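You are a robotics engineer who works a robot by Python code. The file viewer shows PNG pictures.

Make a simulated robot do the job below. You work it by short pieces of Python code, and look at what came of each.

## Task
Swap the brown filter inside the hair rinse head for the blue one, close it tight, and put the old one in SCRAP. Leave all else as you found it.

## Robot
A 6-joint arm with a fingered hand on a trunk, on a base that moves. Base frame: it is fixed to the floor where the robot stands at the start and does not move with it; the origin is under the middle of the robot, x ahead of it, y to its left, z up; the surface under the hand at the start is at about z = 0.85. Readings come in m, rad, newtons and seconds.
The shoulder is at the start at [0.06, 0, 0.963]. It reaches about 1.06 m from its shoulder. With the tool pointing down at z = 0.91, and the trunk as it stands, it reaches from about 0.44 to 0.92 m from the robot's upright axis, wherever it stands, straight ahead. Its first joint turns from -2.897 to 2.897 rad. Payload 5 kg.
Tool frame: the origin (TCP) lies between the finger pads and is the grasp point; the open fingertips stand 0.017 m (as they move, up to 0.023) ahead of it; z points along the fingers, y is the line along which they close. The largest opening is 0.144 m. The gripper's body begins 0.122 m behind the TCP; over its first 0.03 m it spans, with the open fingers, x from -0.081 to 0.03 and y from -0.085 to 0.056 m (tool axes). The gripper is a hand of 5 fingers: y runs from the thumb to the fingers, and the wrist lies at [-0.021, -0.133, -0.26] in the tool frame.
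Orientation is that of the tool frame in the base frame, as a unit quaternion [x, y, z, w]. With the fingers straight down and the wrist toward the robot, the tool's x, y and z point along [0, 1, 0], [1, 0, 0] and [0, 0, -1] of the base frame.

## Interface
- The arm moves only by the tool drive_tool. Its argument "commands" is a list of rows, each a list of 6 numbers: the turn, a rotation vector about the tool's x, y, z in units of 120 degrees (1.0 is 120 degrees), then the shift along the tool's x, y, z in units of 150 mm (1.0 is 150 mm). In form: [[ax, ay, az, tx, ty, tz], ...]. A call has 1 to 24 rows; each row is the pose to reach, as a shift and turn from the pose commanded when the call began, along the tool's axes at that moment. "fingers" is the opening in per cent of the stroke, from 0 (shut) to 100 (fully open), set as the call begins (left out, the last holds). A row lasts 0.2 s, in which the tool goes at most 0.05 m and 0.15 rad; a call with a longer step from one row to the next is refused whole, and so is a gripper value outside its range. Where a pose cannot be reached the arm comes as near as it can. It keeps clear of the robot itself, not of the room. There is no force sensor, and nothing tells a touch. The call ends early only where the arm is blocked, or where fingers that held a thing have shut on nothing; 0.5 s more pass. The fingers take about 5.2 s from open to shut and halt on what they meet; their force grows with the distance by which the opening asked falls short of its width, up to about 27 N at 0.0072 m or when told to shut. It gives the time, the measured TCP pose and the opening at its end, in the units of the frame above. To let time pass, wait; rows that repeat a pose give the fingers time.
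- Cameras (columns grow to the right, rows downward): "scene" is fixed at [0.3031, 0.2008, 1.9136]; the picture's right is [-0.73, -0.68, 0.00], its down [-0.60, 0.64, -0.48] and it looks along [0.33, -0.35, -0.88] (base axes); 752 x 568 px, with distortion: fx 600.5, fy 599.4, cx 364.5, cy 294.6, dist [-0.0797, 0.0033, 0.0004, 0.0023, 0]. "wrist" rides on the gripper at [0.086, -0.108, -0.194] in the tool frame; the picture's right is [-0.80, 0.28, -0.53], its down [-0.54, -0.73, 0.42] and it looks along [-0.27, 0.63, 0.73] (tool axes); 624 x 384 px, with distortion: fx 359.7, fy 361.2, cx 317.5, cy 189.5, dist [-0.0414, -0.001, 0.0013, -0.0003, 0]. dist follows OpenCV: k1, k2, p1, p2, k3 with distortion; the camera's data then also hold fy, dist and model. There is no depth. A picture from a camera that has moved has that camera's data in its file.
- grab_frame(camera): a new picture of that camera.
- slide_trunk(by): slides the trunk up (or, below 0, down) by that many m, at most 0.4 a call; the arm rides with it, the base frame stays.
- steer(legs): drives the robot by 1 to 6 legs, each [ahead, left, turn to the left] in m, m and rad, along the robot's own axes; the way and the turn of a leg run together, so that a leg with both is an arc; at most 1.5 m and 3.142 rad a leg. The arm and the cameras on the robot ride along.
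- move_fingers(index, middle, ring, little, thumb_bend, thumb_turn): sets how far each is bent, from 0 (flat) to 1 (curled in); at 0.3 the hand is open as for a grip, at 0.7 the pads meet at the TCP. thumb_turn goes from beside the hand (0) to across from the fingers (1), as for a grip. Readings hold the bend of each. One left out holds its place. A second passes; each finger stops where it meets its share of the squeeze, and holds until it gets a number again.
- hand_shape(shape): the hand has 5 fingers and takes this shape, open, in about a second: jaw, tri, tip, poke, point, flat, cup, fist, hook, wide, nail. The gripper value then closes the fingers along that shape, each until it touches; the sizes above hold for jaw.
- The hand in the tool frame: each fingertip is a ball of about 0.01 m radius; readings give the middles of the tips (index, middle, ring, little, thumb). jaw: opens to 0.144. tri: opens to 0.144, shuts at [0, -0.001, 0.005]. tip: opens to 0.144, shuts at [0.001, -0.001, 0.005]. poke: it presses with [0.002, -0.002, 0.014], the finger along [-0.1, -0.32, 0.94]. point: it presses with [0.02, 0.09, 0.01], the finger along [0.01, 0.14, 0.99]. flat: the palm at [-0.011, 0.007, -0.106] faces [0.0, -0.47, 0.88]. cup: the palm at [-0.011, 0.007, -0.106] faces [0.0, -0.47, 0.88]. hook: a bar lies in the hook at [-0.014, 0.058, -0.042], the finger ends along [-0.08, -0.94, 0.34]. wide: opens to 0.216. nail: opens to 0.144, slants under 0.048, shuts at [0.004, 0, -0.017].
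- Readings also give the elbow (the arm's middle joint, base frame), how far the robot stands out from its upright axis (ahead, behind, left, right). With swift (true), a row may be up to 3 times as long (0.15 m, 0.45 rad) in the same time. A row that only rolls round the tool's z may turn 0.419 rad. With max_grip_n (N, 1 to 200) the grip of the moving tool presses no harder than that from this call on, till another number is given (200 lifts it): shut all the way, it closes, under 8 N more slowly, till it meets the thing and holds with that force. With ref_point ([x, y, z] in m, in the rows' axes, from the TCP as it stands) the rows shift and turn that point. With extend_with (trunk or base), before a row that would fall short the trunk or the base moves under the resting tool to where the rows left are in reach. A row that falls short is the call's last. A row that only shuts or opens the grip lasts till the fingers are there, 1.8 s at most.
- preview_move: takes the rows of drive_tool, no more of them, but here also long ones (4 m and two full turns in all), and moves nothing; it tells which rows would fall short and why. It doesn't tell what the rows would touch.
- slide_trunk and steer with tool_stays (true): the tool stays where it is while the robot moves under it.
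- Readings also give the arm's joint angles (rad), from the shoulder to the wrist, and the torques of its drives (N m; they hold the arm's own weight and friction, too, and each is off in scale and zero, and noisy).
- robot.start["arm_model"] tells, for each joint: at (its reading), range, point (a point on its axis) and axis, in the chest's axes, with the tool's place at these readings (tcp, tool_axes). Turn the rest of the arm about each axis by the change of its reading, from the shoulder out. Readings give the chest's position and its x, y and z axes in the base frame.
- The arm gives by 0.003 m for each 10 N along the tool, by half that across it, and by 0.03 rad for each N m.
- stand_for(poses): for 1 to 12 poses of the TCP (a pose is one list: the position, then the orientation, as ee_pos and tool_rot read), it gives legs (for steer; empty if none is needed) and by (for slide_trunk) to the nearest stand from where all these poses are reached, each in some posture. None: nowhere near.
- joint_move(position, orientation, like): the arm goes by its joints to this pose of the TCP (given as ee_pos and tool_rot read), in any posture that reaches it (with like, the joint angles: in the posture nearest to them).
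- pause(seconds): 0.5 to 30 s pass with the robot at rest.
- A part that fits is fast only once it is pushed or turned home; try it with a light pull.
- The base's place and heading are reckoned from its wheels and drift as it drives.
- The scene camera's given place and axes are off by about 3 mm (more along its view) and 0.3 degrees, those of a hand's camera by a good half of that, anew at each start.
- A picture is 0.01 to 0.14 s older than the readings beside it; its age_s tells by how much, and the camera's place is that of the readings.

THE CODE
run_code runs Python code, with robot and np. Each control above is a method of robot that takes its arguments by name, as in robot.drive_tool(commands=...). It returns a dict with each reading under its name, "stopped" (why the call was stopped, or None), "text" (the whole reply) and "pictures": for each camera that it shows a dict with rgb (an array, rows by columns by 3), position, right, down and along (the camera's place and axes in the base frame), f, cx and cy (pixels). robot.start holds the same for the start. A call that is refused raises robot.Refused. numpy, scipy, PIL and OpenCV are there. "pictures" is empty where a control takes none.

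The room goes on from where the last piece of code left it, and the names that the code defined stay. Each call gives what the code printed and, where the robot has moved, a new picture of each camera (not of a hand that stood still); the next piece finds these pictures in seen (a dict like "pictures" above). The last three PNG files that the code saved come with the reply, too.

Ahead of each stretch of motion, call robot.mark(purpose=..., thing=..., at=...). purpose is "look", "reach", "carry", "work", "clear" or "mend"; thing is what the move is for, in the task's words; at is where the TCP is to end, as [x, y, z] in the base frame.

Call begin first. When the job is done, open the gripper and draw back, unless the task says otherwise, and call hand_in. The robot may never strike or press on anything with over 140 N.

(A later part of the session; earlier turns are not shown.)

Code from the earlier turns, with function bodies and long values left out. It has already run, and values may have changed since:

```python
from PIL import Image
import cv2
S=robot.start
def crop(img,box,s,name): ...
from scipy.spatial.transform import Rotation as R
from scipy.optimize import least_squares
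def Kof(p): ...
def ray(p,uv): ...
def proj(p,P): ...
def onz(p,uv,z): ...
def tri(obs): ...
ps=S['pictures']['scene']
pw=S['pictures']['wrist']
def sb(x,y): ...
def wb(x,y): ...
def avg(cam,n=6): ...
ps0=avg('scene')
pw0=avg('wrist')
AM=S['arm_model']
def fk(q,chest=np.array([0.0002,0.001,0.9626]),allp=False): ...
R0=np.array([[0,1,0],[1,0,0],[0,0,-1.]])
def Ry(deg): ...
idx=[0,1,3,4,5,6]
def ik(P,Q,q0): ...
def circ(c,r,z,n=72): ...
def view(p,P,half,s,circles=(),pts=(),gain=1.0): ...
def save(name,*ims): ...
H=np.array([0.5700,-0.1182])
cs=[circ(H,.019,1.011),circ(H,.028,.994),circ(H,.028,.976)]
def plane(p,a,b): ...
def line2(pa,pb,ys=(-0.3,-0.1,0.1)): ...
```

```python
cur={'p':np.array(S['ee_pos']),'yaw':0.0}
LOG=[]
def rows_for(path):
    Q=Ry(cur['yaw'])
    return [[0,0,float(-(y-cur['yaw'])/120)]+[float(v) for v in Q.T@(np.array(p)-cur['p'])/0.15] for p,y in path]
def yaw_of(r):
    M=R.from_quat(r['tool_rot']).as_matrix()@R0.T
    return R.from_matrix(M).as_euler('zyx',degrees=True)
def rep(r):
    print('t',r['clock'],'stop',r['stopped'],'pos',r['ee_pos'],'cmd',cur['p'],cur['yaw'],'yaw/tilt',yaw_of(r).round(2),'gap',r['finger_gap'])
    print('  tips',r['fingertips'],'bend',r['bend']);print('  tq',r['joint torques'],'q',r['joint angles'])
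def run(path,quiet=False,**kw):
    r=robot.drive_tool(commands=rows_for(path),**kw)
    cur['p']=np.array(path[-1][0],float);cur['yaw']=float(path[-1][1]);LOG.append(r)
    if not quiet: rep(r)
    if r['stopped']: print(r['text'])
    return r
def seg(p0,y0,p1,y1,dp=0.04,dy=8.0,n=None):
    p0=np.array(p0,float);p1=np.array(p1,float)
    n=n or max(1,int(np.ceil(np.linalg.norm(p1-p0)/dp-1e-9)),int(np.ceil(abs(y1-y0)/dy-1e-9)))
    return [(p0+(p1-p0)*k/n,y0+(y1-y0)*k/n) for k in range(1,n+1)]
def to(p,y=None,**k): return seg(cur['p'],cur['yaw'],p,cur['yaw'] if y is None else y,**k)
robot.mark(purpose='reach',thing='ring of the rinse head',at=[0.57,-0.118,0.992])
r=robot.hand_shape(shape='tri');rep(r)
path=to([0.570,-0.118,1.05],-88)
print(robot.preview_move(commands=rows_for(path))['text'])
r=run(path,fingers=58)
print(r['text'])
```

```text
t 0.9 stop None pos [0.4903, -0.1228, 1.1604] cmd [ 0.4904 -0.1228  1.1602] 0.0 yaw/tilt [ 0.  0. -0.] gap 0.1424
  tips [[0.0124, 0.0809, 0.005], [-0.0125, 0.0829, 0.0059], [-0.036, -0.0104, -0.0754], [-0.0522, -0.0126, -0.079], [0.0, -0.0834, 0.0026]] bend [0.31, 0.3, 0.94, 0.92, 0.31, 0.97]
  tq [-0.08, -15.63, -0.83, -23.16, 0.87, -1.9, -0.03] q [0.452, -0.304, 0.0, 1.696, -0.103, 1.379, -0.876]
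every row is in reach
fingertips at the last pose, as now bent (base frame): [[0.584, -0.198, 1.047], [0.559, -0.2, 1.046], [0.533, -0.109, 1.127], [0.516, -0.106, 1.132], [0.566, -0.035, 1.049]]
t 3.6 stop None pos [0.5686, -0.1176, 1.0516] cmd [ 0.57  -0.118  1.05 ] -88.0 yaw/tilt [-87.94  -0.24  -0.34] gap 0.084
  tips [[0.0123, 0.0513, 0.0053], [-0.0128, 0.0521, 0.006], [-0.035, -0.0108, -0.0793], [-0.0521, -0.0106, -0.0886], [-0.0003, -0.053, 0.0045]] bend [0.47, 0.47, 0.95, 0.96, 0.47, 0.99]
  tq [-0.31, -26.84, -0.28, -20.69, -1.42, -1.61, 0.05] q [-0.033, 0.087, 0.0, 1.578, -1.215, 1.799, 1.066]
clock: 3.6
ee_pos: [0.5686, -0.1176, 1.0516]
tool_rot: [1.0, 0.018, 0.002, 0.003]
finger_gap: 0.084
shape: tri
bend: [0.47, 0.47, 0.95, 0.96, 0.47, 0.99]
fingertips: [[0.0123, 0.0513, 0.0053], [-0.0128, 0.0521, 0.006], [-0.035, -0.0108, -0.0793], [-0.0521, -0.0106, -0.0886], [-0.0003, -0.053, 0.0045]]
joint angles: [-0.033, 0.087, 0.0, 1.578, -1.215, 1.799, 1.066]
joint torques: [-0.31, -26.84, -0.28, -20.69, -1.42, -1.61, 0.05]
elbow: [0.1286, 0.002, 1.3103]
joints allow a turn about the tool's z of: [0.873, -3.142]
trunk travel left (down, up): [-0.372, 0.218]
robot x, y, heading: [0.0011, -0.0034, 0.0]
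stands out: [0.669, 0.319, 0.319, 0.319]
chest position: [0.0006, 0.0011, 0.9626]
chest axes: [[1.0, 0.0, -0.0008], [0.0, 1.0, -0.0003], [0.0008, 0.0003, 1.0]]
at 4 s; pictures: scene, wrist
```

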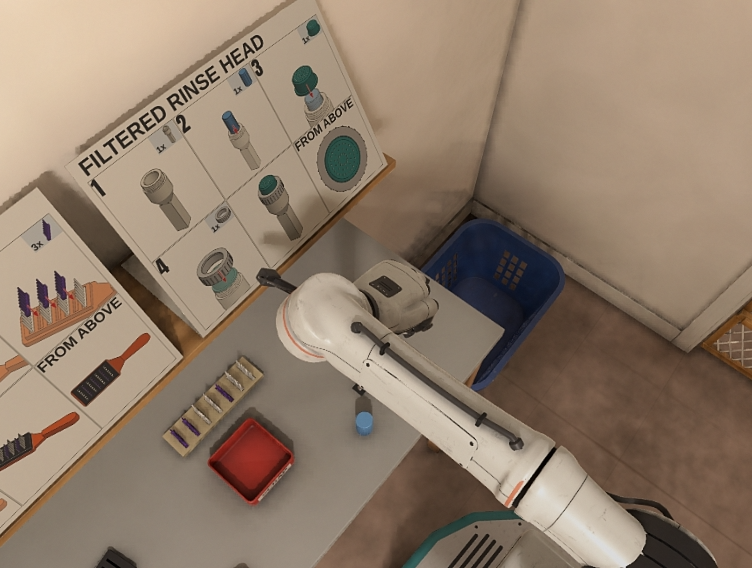

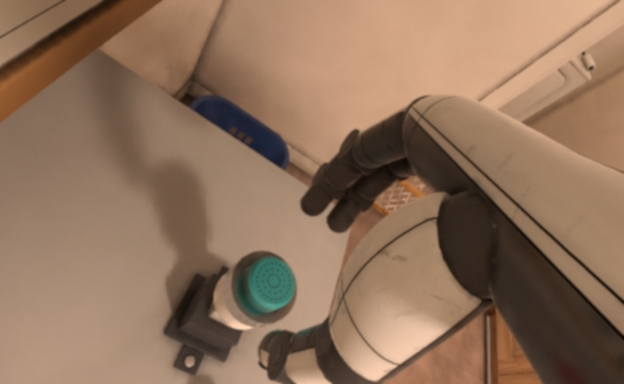

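```python
pw1=avg('wrist')
cs=[circ(H,.019,1.011),circ(H,.028,.998),circ(H,.028,.980)]
save('a.png',view(pw1,[*H,.98],55,7,cs,[[*H,1.012]],gain=1.4),view(pw1,[*H,.98],55,7,gain=1.4))
save('b.png',view(pw1,[*H,.88],64,8,gain=1.6))
print(pw1['position'])
```

```text
crop origin 209 237 scale 7
crop origin 209 237 scale 7
crop origin 158 250 scale 8
[ 0.6519 -0.0059  1.246 ]
at 4 s; pictures: a.png, b.png
```

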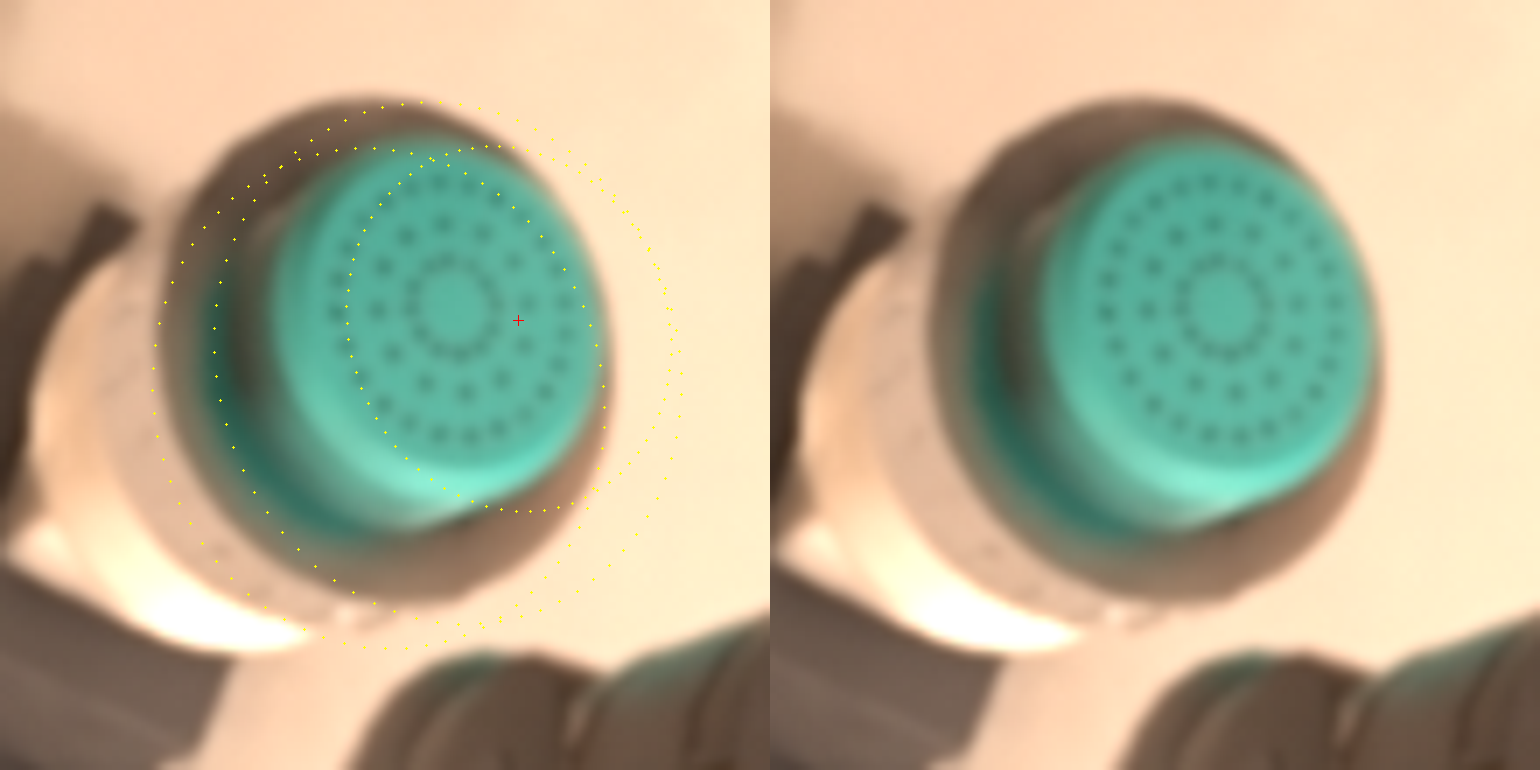

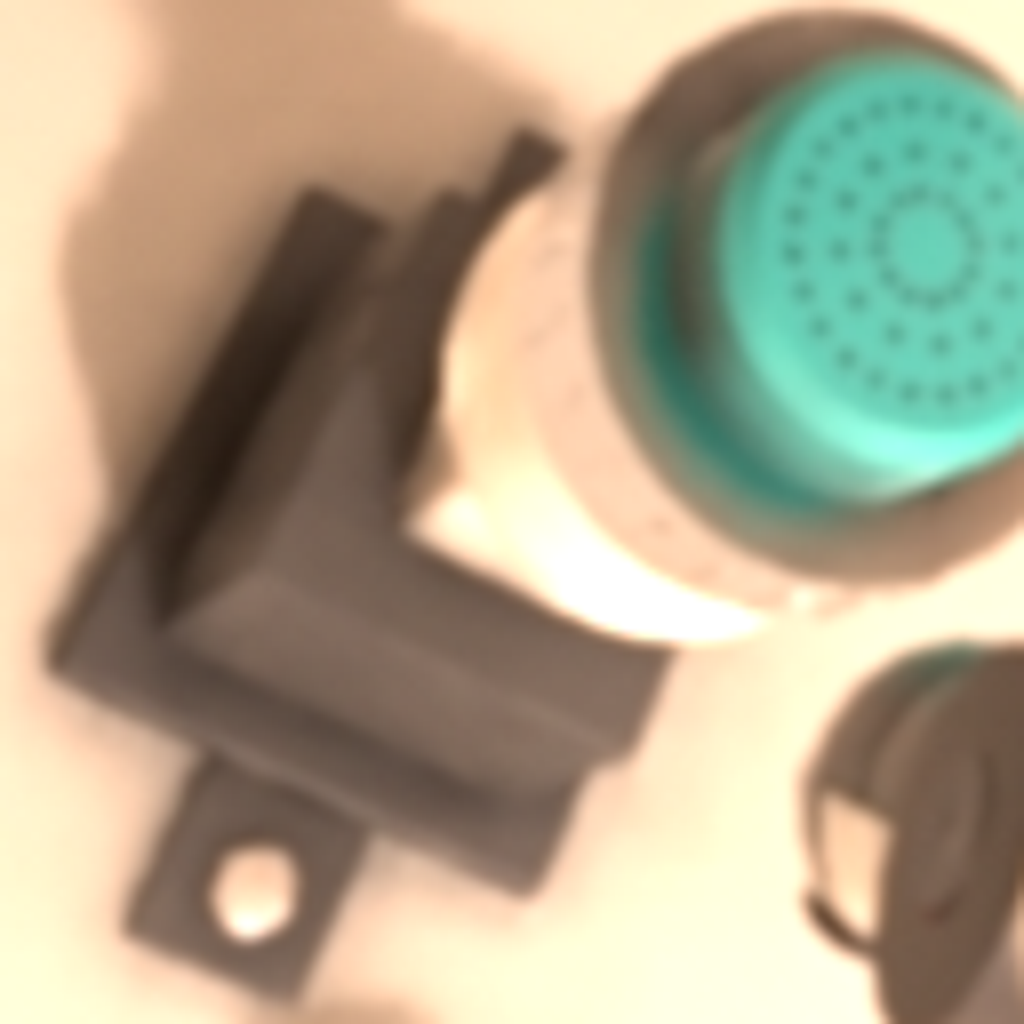

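```python
def uvc(o,s,x,y): return (o[0]+(x+.5)/s-.5,o[1]+(y+.5)/s-.5)
cap_obs=[(ps0,uvc((345,311),12,391,293)),(pw0,uvc((198,200),8,1247-768,316)),(pw1,uvc((209,237),7,452,307))]
print(tri(cap_obs),tri(cap_obs[1:]),tri([cap_obs[0],cap_obs[2]]))
scr=[(ps0,sb(322,700)),(pw0,wb(567,412)),(pw1,uvc((158,250),8,254,892))]
print(tri(scr),tri(scr[1:]))
for a,b,c in [((471,755),(548,574),(530,901)),((245,575),(680,315),(42,665)),((257,707),(552,356),(120,930)),((333,768),(502,440),(292,1010))]:
    o=[(ps0,sb(*a)),(pw0,wb(*b)),(pw1,uvc((158,250),8,*c))];print(tri(o),tri(o[1:]))
X=tri(cap_obs[1:])[0];H=X[:2].copy();zc=X[2]
def tipsW(r): return np.array(r['ee_pos'])+R.from_quat(r['tool_rot']).apply(np.array(r['fingertips']))
cs=[circ(H,.0192,zc-.002),circ(H,.0275,zc-.013),circ(H,.0275,zc-.031)]
save('a.png',view(pw1,[*H,.98],55,7,cs,[X],gain=1.2),view(pw0,[*H,.98],48,8,cs,[X]))
save('b.png',view(pw1,r['ee_pos'],110,5,[],tipsW(r),gain=1.6))
```

```text
(array([ 0.5741, -0.1207,  1.0029]), [0.0014, 0.0007, 0.0008]) (array([ 0.5745, -0.12  ,  1.0031]), [0.0002, 0.0002]) (array([ 0.5738, -0.1217,  1.0011]), [0.0009, 0.0009])
(array([ 0.5711, -0.073 ,  0.853 ]), [0.0016, 0.0007, 0.0013]) (array([ 0.5717, -0.0724,  0.8531]), [0.0006, 0.0006])
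(array([ 0.5377, -0.0878,  0.8491]), [0.0016, 0.001, 0.0015]) (array([ 0.5383, -0.0871,  0.8496]), [0.001, 0.001])
(array([ 0.607 , -0.0846,  0.8492]), [0.0017, 0.0009, 0.0011]) (array([ 0.6077, -0.0841,  0.8495]), [0.0005, 0.0005])
(array([ 0.5826, -0.0633,  0.848 ]), [0.0015, 0.0011, 0.0011]) (array([ 0.5832, -0.0629,  0.8487]), [0.0008, 0.0008])
(array([ 0.5592, -0.0639,  0.849 ]), [0.0016, 0.001, 0.0011]) (array([ 0.5599, -0.0634,  0.8497]), [0.0006, 0.0006])
crop origin 205 232 scale 7
crop origin 201 197 scale 8
crop origin 202 160 scale 5
at 4 s; pictures: a.png, b.png
```

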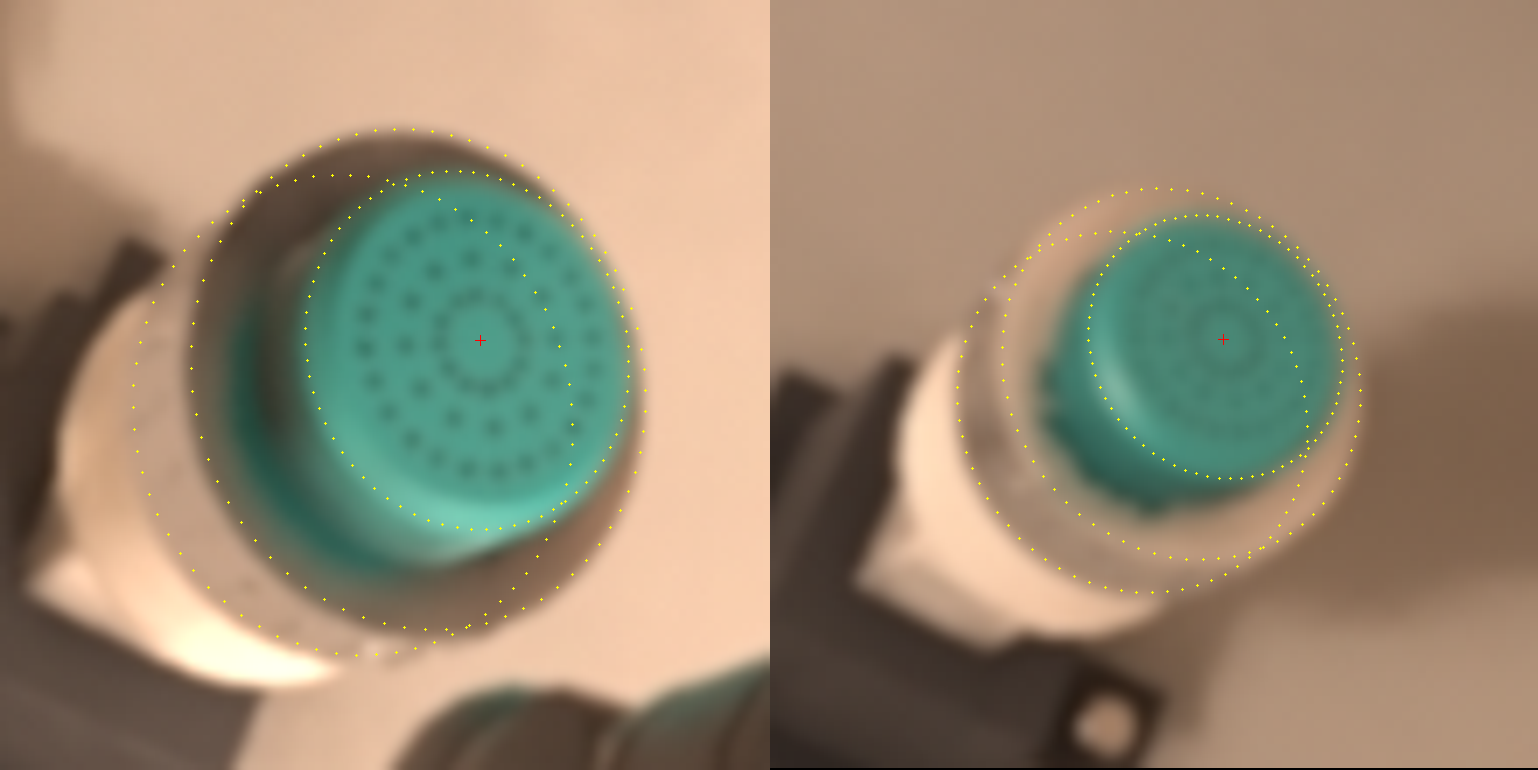

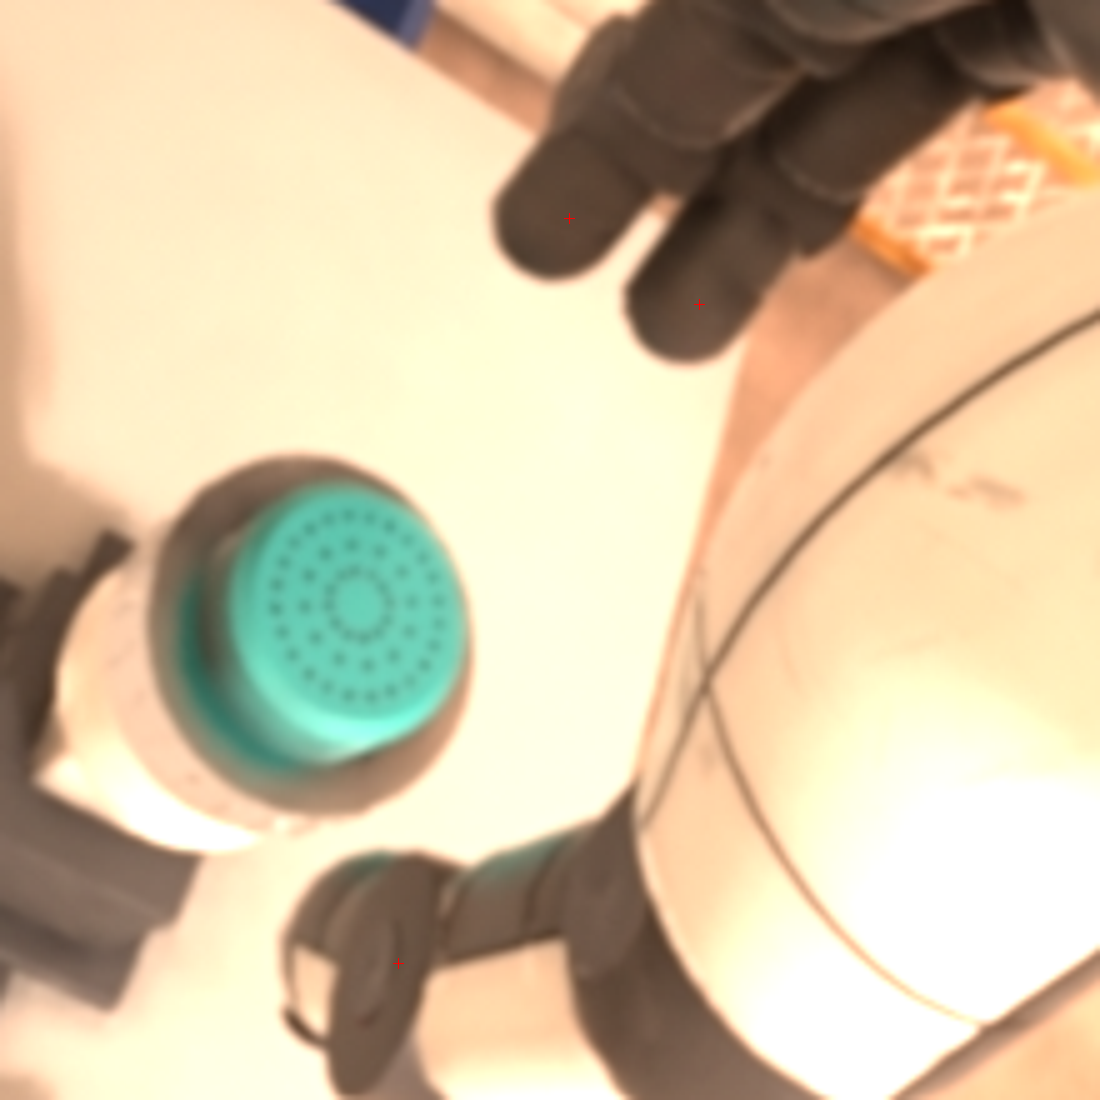

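```python
from scipy.ndimage import map_coordinates, gaussian_filter
r1=r
def tipfit(p,c0,a0,a1,r0=12.4):
    g=np.asarray(p['rgb'],float).mean(2);c=np.array(c0,float)
    for it in range(3):
        E=[]
        for a in np.radians(np.linspace(a0,a1,30)):
            d=np.array([np.cos(a),np.sin(a)]);t=np.arange(r0-5,r0+5,.1)
            v=map_coordinates(g,[c[1]+t*d[1],c[0]+t*d[0]],order=3);k=np.argmax(np.gradient(v));E.append(c+t[k]*d)
        E=np.array(E);s=least_squares(lambda x:np.linalg.norm(E-x[:2],axis=1)-x[2],[*c,r0],loss='soft_l1',f_scale=.3);c=s.x[:2];r0=s.x[2]
    return s.x,np.std(s.fun)
TW=tipsW(r1);TO=[]
for i,(a0,a1) in enumerate([(50,200),(50,190)]):
    u=proj(pw1,TW[i])[0];f=tipfit(pw1,u+[-2.5,0],a0,a1);print(u,f,f[0][2]/360*((TW[i]-pw1['position'])@pw1['along']));TO.append((pw1,TW[i],f[0][:2]))
T0=tipsW(S);u=proj(pw0,T0[0])[0];f=tipfit(pw0,u+[-2.5,0],80,200,11);print(u,f)
def corr(p,x):
    q=dict(p);B=np.stack([p['right'],p['down'],p['along']],1)
    q['position']=np.array(p['position'])+B@x[:3];B2=B@R.from_rotvec(x[3:6]).as_matrix()
    q['right'],q['down'],q['along']=B2.T;return q
feats=[cap_obs,scr]+[[(ps0,sb(*a)),(pw0,wb(*b)),(pw1,uvc((158,250),8,*c))] for a,b,c in [((471,755),(548,574),(530,901)),((245,575),(680,315),(42,665)),((257,707),(552,356),(120,930)),((333,768),(502,440),(292,1010))]]
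def bundle(feats,TO,sig):
    def f(x):
        res=[x[:3]/.0017,x[3:6]/.003,x[6:9]/.003,x[9:12]/.005]
        for k,o in enumerate(feats):
            for p,uv in o: res.append((proj(corr(p,x[6:12] if p['f']>500 else x[:6]),x[12+3*k:15+3*k])[0]-uv)/sig[k])
        for p,P,uv in TO: res.append((proj(corr(p,x[:6]),P)[0]-uv)/.8)
        return np.concatenate(res)
    return least_squares(f,np.r_[np.zeros(12),np.concatenate([tri(o)[0] for o in feats])],x_scale=.001)
s=bundle(feats,TO,[.3,.4,1,1,1,1]);print(s.x[:12],s.x[12:].reshape(-1,3),s.cost)
cw=s.x[:6];csn=s.x[6:12]
```

```text
[315.4737 203.3274] (array([312.553 , 203.1392,  12.4557]), np.float64(0.07058761257322996)) 0.009207637906575456
[341.576  220.5153] (array([338.9422, 219.7244,  12.5199]), np.float64(0.09966875934359758)) 0.009524452622038231
[326.3525 176.2754] (array([328.0243, 176.878 ,  11.5074]), np.float64(0.060186759072237514))
[ 0.0024  0.0001  0.0001  0.0015 -0.0033  0.0031 -0.0002  0.0007  0.0005
  0.0011 -0.0017  0.002 ] [[ 0.5743 -0.1198  1.0059]
 [ 0.5719 -0.0723  0.8559]
 [ 0.5386 -0.0869  0.852 ]
 [ 0.6076 -0.084   0.8522]
 [ 0.5833 -0.0627  0.8512]
 [ 0.5601 -0.0633  0.852 ]] 6.202763924595675
at 4 s; pictures: none, as the robot has not moved
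```

```python
H=np.array([0.5744,-0.1199])
off=cur['p']-np.array(r['ee_pos'])
robot.mark(purpose='reach',thing='ring of the rinse head',at=[*H,0.988])
r=run(to(np.r_[H,0.988]+off,dp=.02))
r2=robot.grab_frame(camera='wrist');rep(r2)
pw2=avg('wrist');zc=1.0045
cs=[circ(H,.0192,zc-.002),circ(H,.0275,zc-.013),circ(H,.0275,zc-.031)]
save('a.png',view(pw2,[*H,.985],95,6,cs,[[*H,zc]]+list(tipsW(r2)),gain=1.3))
```

```text
t 5.5 stop None pos [0.5735, -0.1199, 0.9901] cmd [ 0.5758 -0.1203  0.9864] -88.0 yaw/tilt [-88.05   0.12   0.11] gap 0.084
  tips [[0.0123, 0.0513, 0.0053], [-0.0128, 0.0521, 0.006], [-0.035, -0.0108, -0.0793], [-0.0521, -0.0106, -0.0886], [-0.0003, -0.053, 0.0045]] bend [0.47, 0.47, 0.95, 0.96, 0.47, 0.99]
  tq [0.04, -27.72, -0.7, -21.11, -1.43, -1.09, 0.06] q [-0.024, 0.119, 0.0, 1.691, -1.154, 1.646, 1.213]
Traceback (most recent call last):
  File "code10", line 6, in <module>
    r2=robot.grab_frame(camera='wrist');rep(r2)
                                        ~~~^^^^
  File "code6", line 11, in rep
    print('t',r['clock'],'stop',r['stopped'],'pos',r['ee_pos'],'cmd',cur['p'],cur['yaw'],'yaw/tilt',yaw_of(r).round(2),'gap',r['finger_gap'])
              ~^^^^^^^^^
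KeyError: 'clock'
at 6 s; pictures: scene, wrist
```

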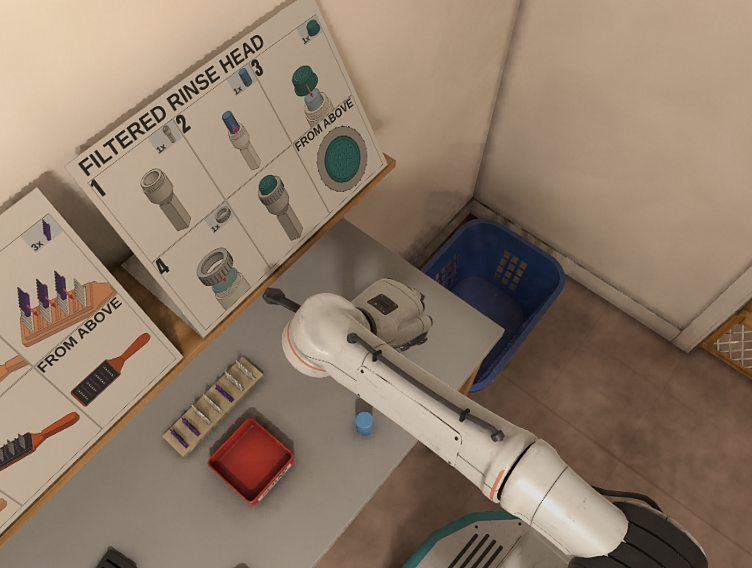

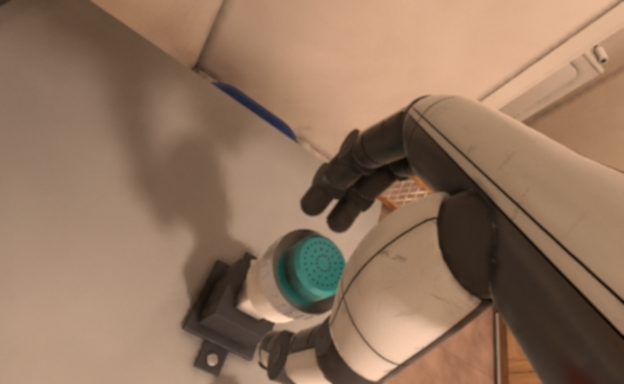

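```python
print(r2.keys(),r2['text'])
pw2=avg('wrist');zc=1.0045;r2=r
cs=[circ(H,.0192,zc-.002),circ(H,.0275,zc-.013),circ(H,.0275,zc-.031)]
save('a.png',view(pw2,[*H,.985],95,6,cs,[[*H,zc]]+list(tipsW(r2)),gain=1.3))
for p,rr in((pw0,S),(pw1,r1),(pw2,r2)):
    Q=R.from_quat(rr['tool_rot']).as_matrix();print(Q.T@(p['position']-rr['ee_pos']),Q.T@p['along'],Q.T@p['right'],fk(rr['joint angles'],np.array(rr['chest position']))[0],rr['ee_pos'])
save('b.png',view(pw0,T0[0],50,8,[],list(T0),gain=1.5))
```

```text
dict_keys(['stopped', 'text', 'taken', 'pictures']) taken
crop origin 212 177 scale 6
[ 0.087  -0.1081 -0.1961] [-0.2687  0.6259  0.7321] [-0.7963  0.2832 -0.5344] [ 0.4895 -0.1217  1.163 ] [0.4904, -0.1228, 1.1602]
[ 0.088  -0.1074 -0.1947] [-0.2682  0.6258  0.7323] [-0.7961  0.2841 -0.5344] [ 0.5693 -0.1169  1.053 ] [0.5686, -0.1176, 1.0516]
[ 0.0875 -0.107  -0.1934] [-0.2667  0.6283  0.7307] [-0.7964  0.2833 -0.5344] [ 0.5743 -0.1197  0.9902] [0.5735, -0.1199, 0.9901]
crop origin 276 126 scale 8
at 6 s; pictures: a.png, b.png
```

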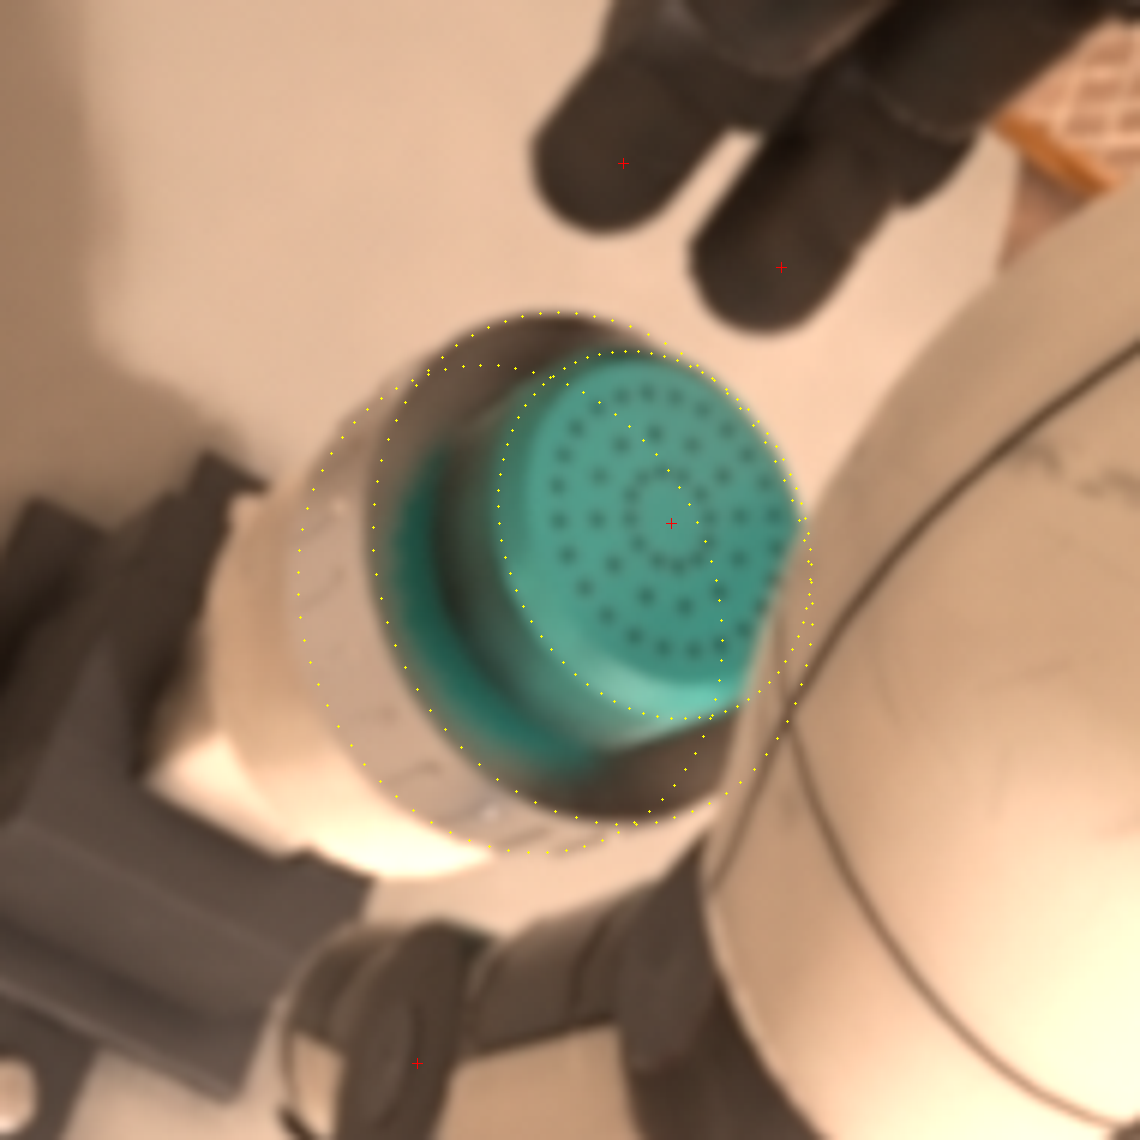

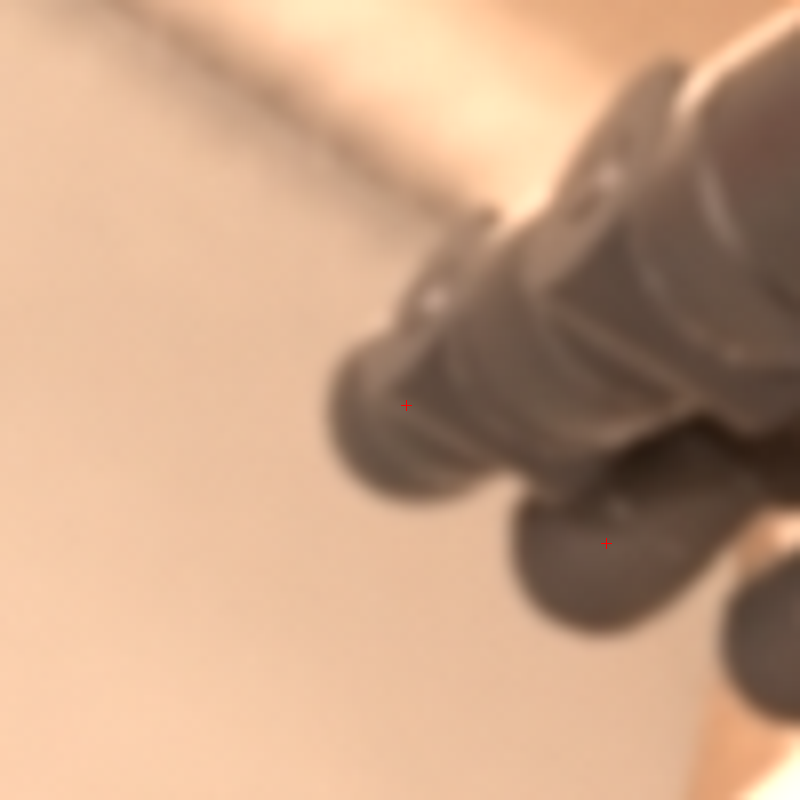

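```python
cur['p']=cur['p']+np.array([-0.0008,0.0006,0.0028])
CT=np.array([0.086,-0.108,-0.194])
BT=np.stack([[-0.7963,0.2835,-0.5344],np.cross([-0.268,0.6266,0.7317],[-0.7963,0.2835,-0.5344]),[-0.268,0.6266,0.7317]],1)
def camtcp(p):
    Q=np.stack([p['right'],p['down'],p['along']],1)@np.linalg.inv(BT);return p['position']-Q@CT,Q
def rep(r):
    P,Q=fk(r['joint angles'],np.array(r['chest position']))
    print('t',r['clock'],'stop',r['stopped'],'pos',r['ee_pos'],'fk',P,'cmd',cur['p'],cur['yaw'],'yaw/tilt',yaw_of(r).round(2),'fkyaw',R.from_matrix(Q@R0.T).as_euler('zyx',degrees=True).round(2),'gap',r['finger_gap'])
    print('  tips',[r['fingertips'][i] for i in(0,1,4)],'bend',r['bend']);print('  tq',r['joint torques'],'q',r['joint angles'])
    if 'wrist' in r['pictures']: print('  camtcp',camtcp(r['pictures']['wrist'])[0])
G=np.r_[H,0.9872]
r=run([(G,-88)]*7,fingers=0)
pw3=avg('wrist');r3=r
cs=[circ(H,.0192,zc-.002),circ(H,.0278,zc-.0135),circ(H,.0278,zc-.0335)]
save('a.png',view(pw3,[*H,.985],75,5,cs,[[*H,zc]]+list(tipsW(r)),gain=1.3),view(pw3,[*H,.985],75,5,gain=1.3))
```

```text
t 7.4 stop None pos [0.5729, -0.1199, 0.9867] fk [ 0.5731 -0.1203  0.9873] cmd [ 0.5744 -0.1199  0.9872] -88.0 yaw/tilt [-88.05   0.23   0.11] fkyaw [-88.02   0.17   0.06] gap 0.0477
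  tips [[0.0112, 0.032, 0.0047], [-0.0131, 0.0317, 0.0052], [0.001, -0.0375, 0.0044]] bend [0.58, 0.58, 0.96, 0.98, 0.56, 1.0]
  tq [-0.09, -27.72, -0.61, -21.32, -1.5, -1.25, 0.06] q [-0.023, 0.117, 0.0, 1.7, -1.152, 1.639, 1.218]
crop origin 234 192 scale 5
crop origin 234 192 scale 5
at 7 s; pictures: scene, wrist, a.png
```

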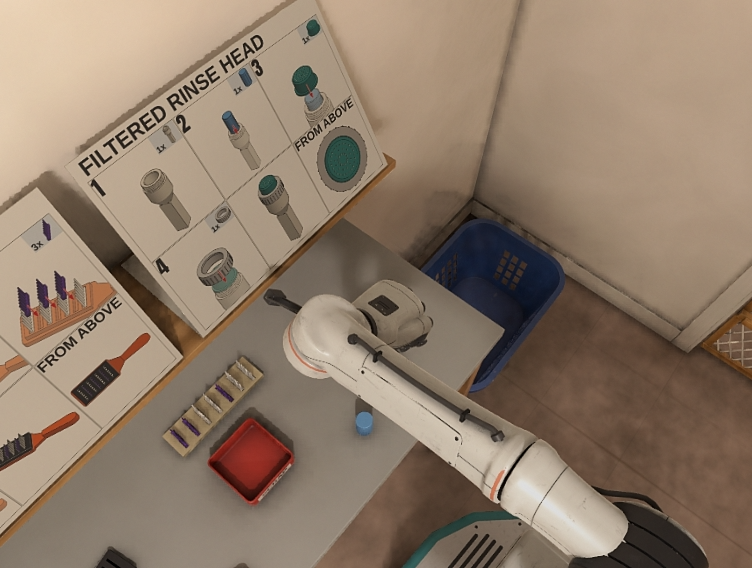

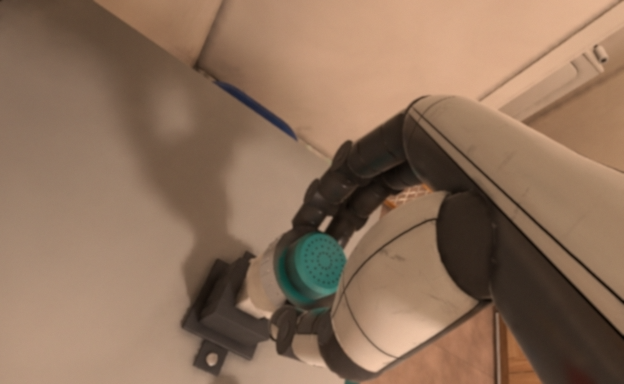

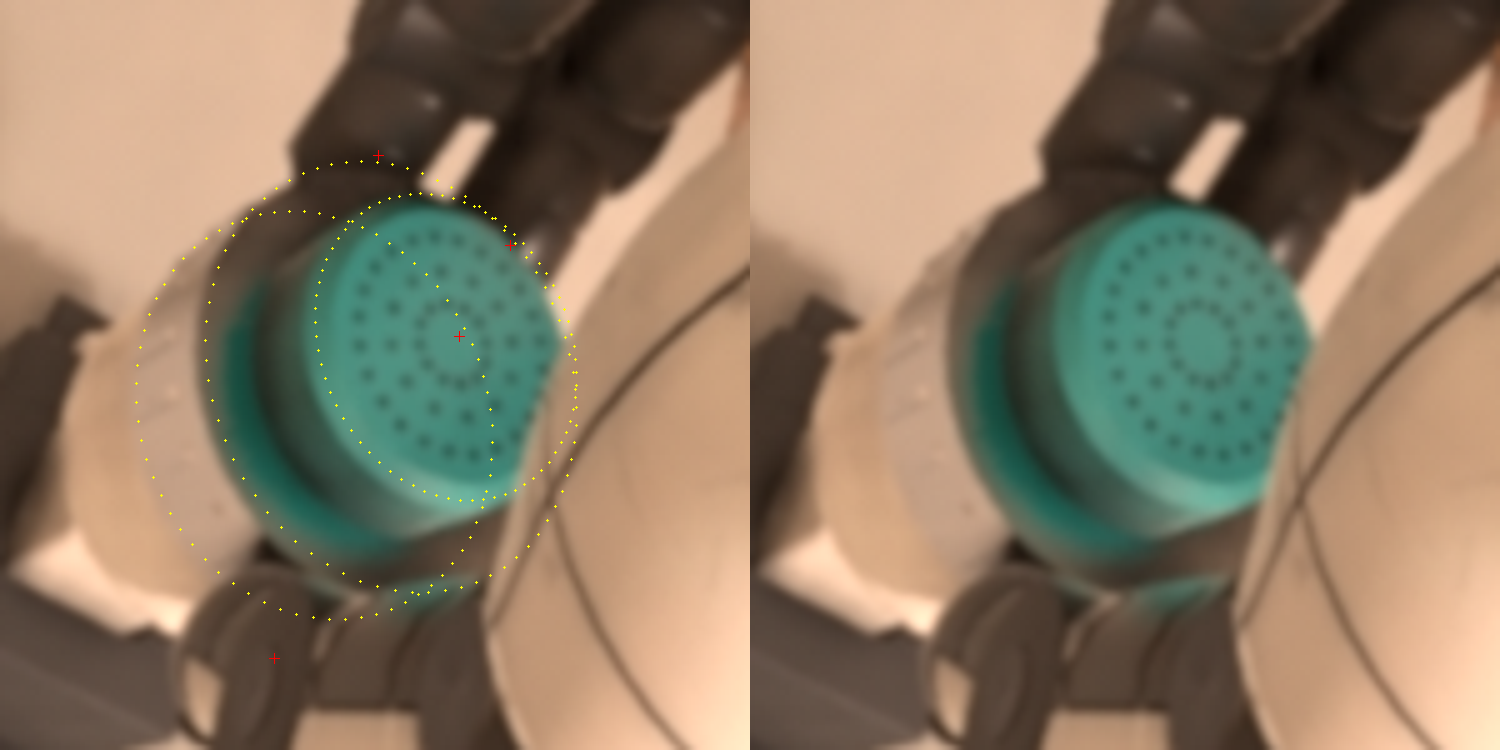

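```python
robot.mark(purpose='work',thing='ring of the rinse head (unscrew)',at=[*H,0.988])
path=to(G+[0,0,.001],88,dy=8.4)
print(robot.preview_move(commands=rows_for(path))['text'])
r=run(path)
pw4=avg('wrist');ps4=avg('scene');r4=r
save('a.png',view(pw4,[*H,.985],75,5,cs,[[*H,zc]]+list(tipsW(r)),gain=1.2),view(pw4,[*H,.985],75,5,gain=1.2))
save('b.png',view(ps0,[*H,.98],40,9,gain=1.4),view(ps4,[*H,.98],40,9,gain=1.4))
```

```text
every row is in reach
fingertips at the last pose, as now bent (base frame): [[0.563, -0.088, 0.983], [0.588, -0.089, 0.983], [0.609, -0.131, 1.07], [0.625, -0.133, 1.079], [0.573, -0.157, 0.984]]
t 12.0 stop None pos [0.5757, -0.1188, 0.988] fk [ 0.5753 -0.1187  0.989 ] cmd [ 0.5744 -0.1199  0.9882] 88.0 yaw/tilt [88.05 -0.81  0.33] fkyaw [88.01 -0.92  0.3 ] gap 0.0442
  tips [[0.0127, 0.0332, 0.0063], [-0.0125, 0.0306, 0.0058], [0.001, -0.0375, 0.0044]] bend [0.58, 0.58, 1.0, 1.0, 0.56, 1.0]
  tq [1.29, -34.01, -0.39, -19.42, 0.98, 1.72, 0.02] q [0.45, 0.4, 0.0, 1.326, -0.101, 2.068, -2.705]
crop origin 232 192 scale 5
crop origin 232 192 scale 5
crop origin 336 301 scale 9
crop origin 336 301 scale 9
at 12 s; pictures: scene, wrist, a.png, b.png
```

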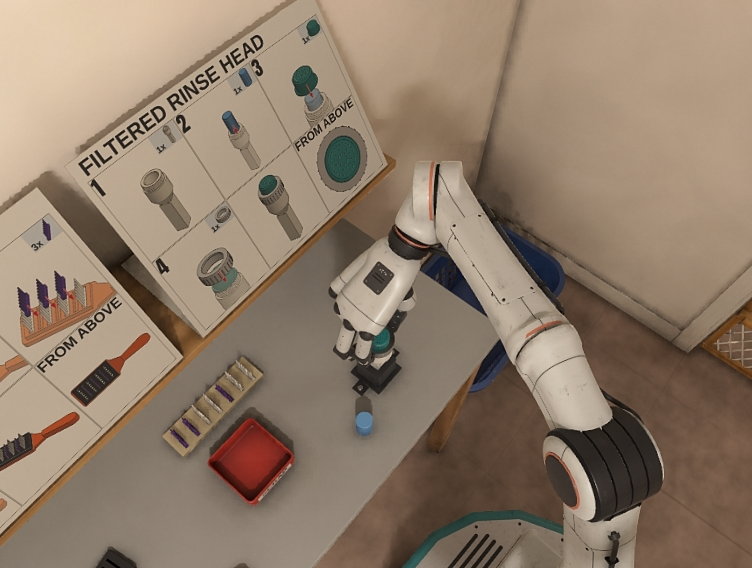

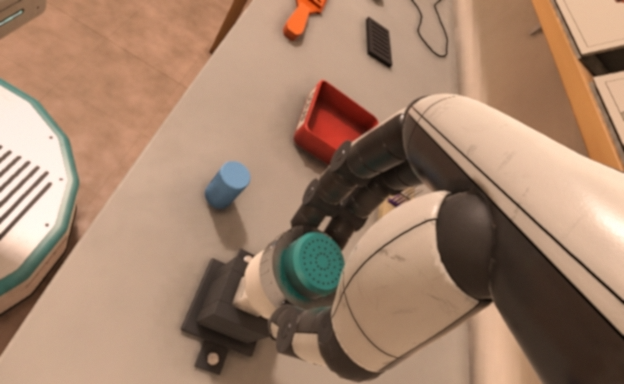

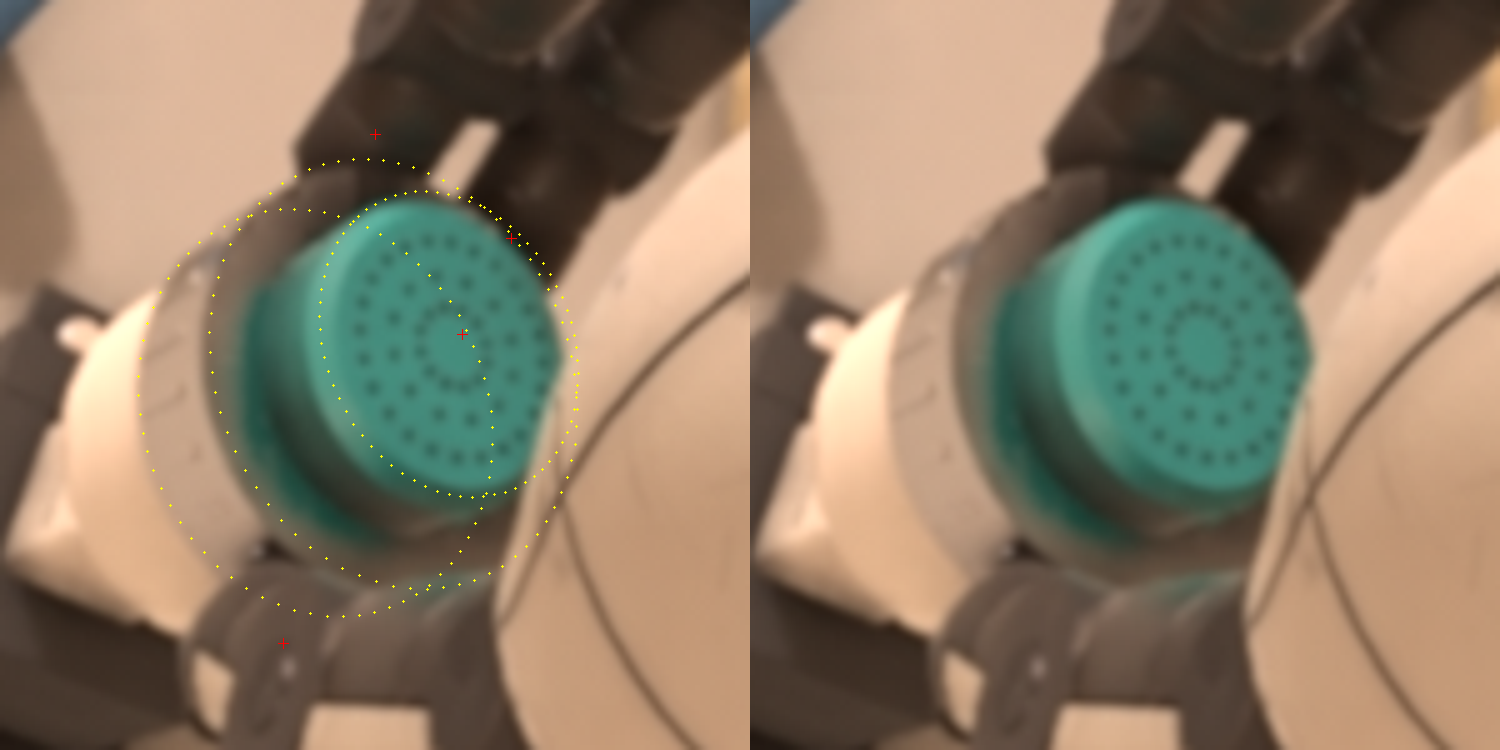

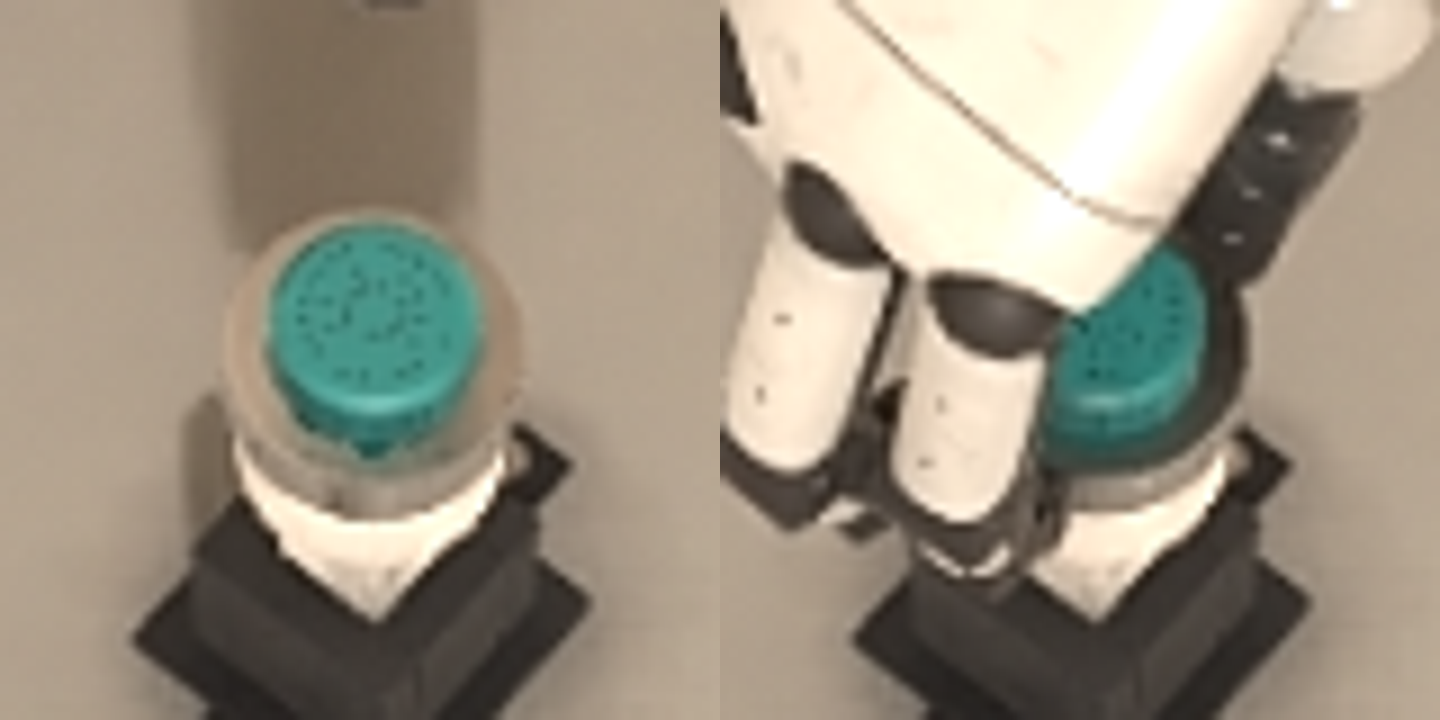

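```python
GY=0.0015
def onax(z,y,c=None,gy=None):
    c=H if c is None else c
    return (np.r_[c[:2],z]+Ry(y)[:,1]*(GY if gy is None else gy),y)
robot.mark(purpose='reach',thing='ring of the rinse head (new grip)',at=[*H,0.989])
p0=cur['p'].copy()
path=[(p0,88)]*3+seg(p0,88,p0,-80,dy=17)+[onax(0.989,-88)]
r=run(path,fingers=50)
pw5=avg('wrist');r5=r
save('a.png',view(pw2,[*H,.985],64,6,cs,[[*H,zc]],gain=1.3),view(pw5,[*H,.985],64,6,cs,[[*H,zc]],gain=1.3))
```

```text
t 16.7 stop None pos [0.5743, -0.1221, 0.9884] fk [ 0.5749 -0.1203  0.9896] cmd [ 0.5745 -0.1214  0.989 ] -88.0 yaw/tilt [-88.28  -0.11   0.  ] fkyaw [-88.2   -0.26   0.07] gap 0.0723
  tips [[0.0117, 0.0461, 0.0062], [-0.0126, 0.0459, 0.0064], [0.0006, -0.0474, 0.0034]] bend [0.5, 0.5, 0.95, 0.96, 0.5, 1.0]
  tq [0.7, -27.57, -0.31, -21.15, -1.42, -0.99, 0.04] q [-0.023, 0.117, 0.0, 1.695, -1.152, 1.639, 1.222]
crop origin 243 208 scale 6
crop origin 246 209 scale 6
at 17 s; pictures: scene, wrist, a.png
```

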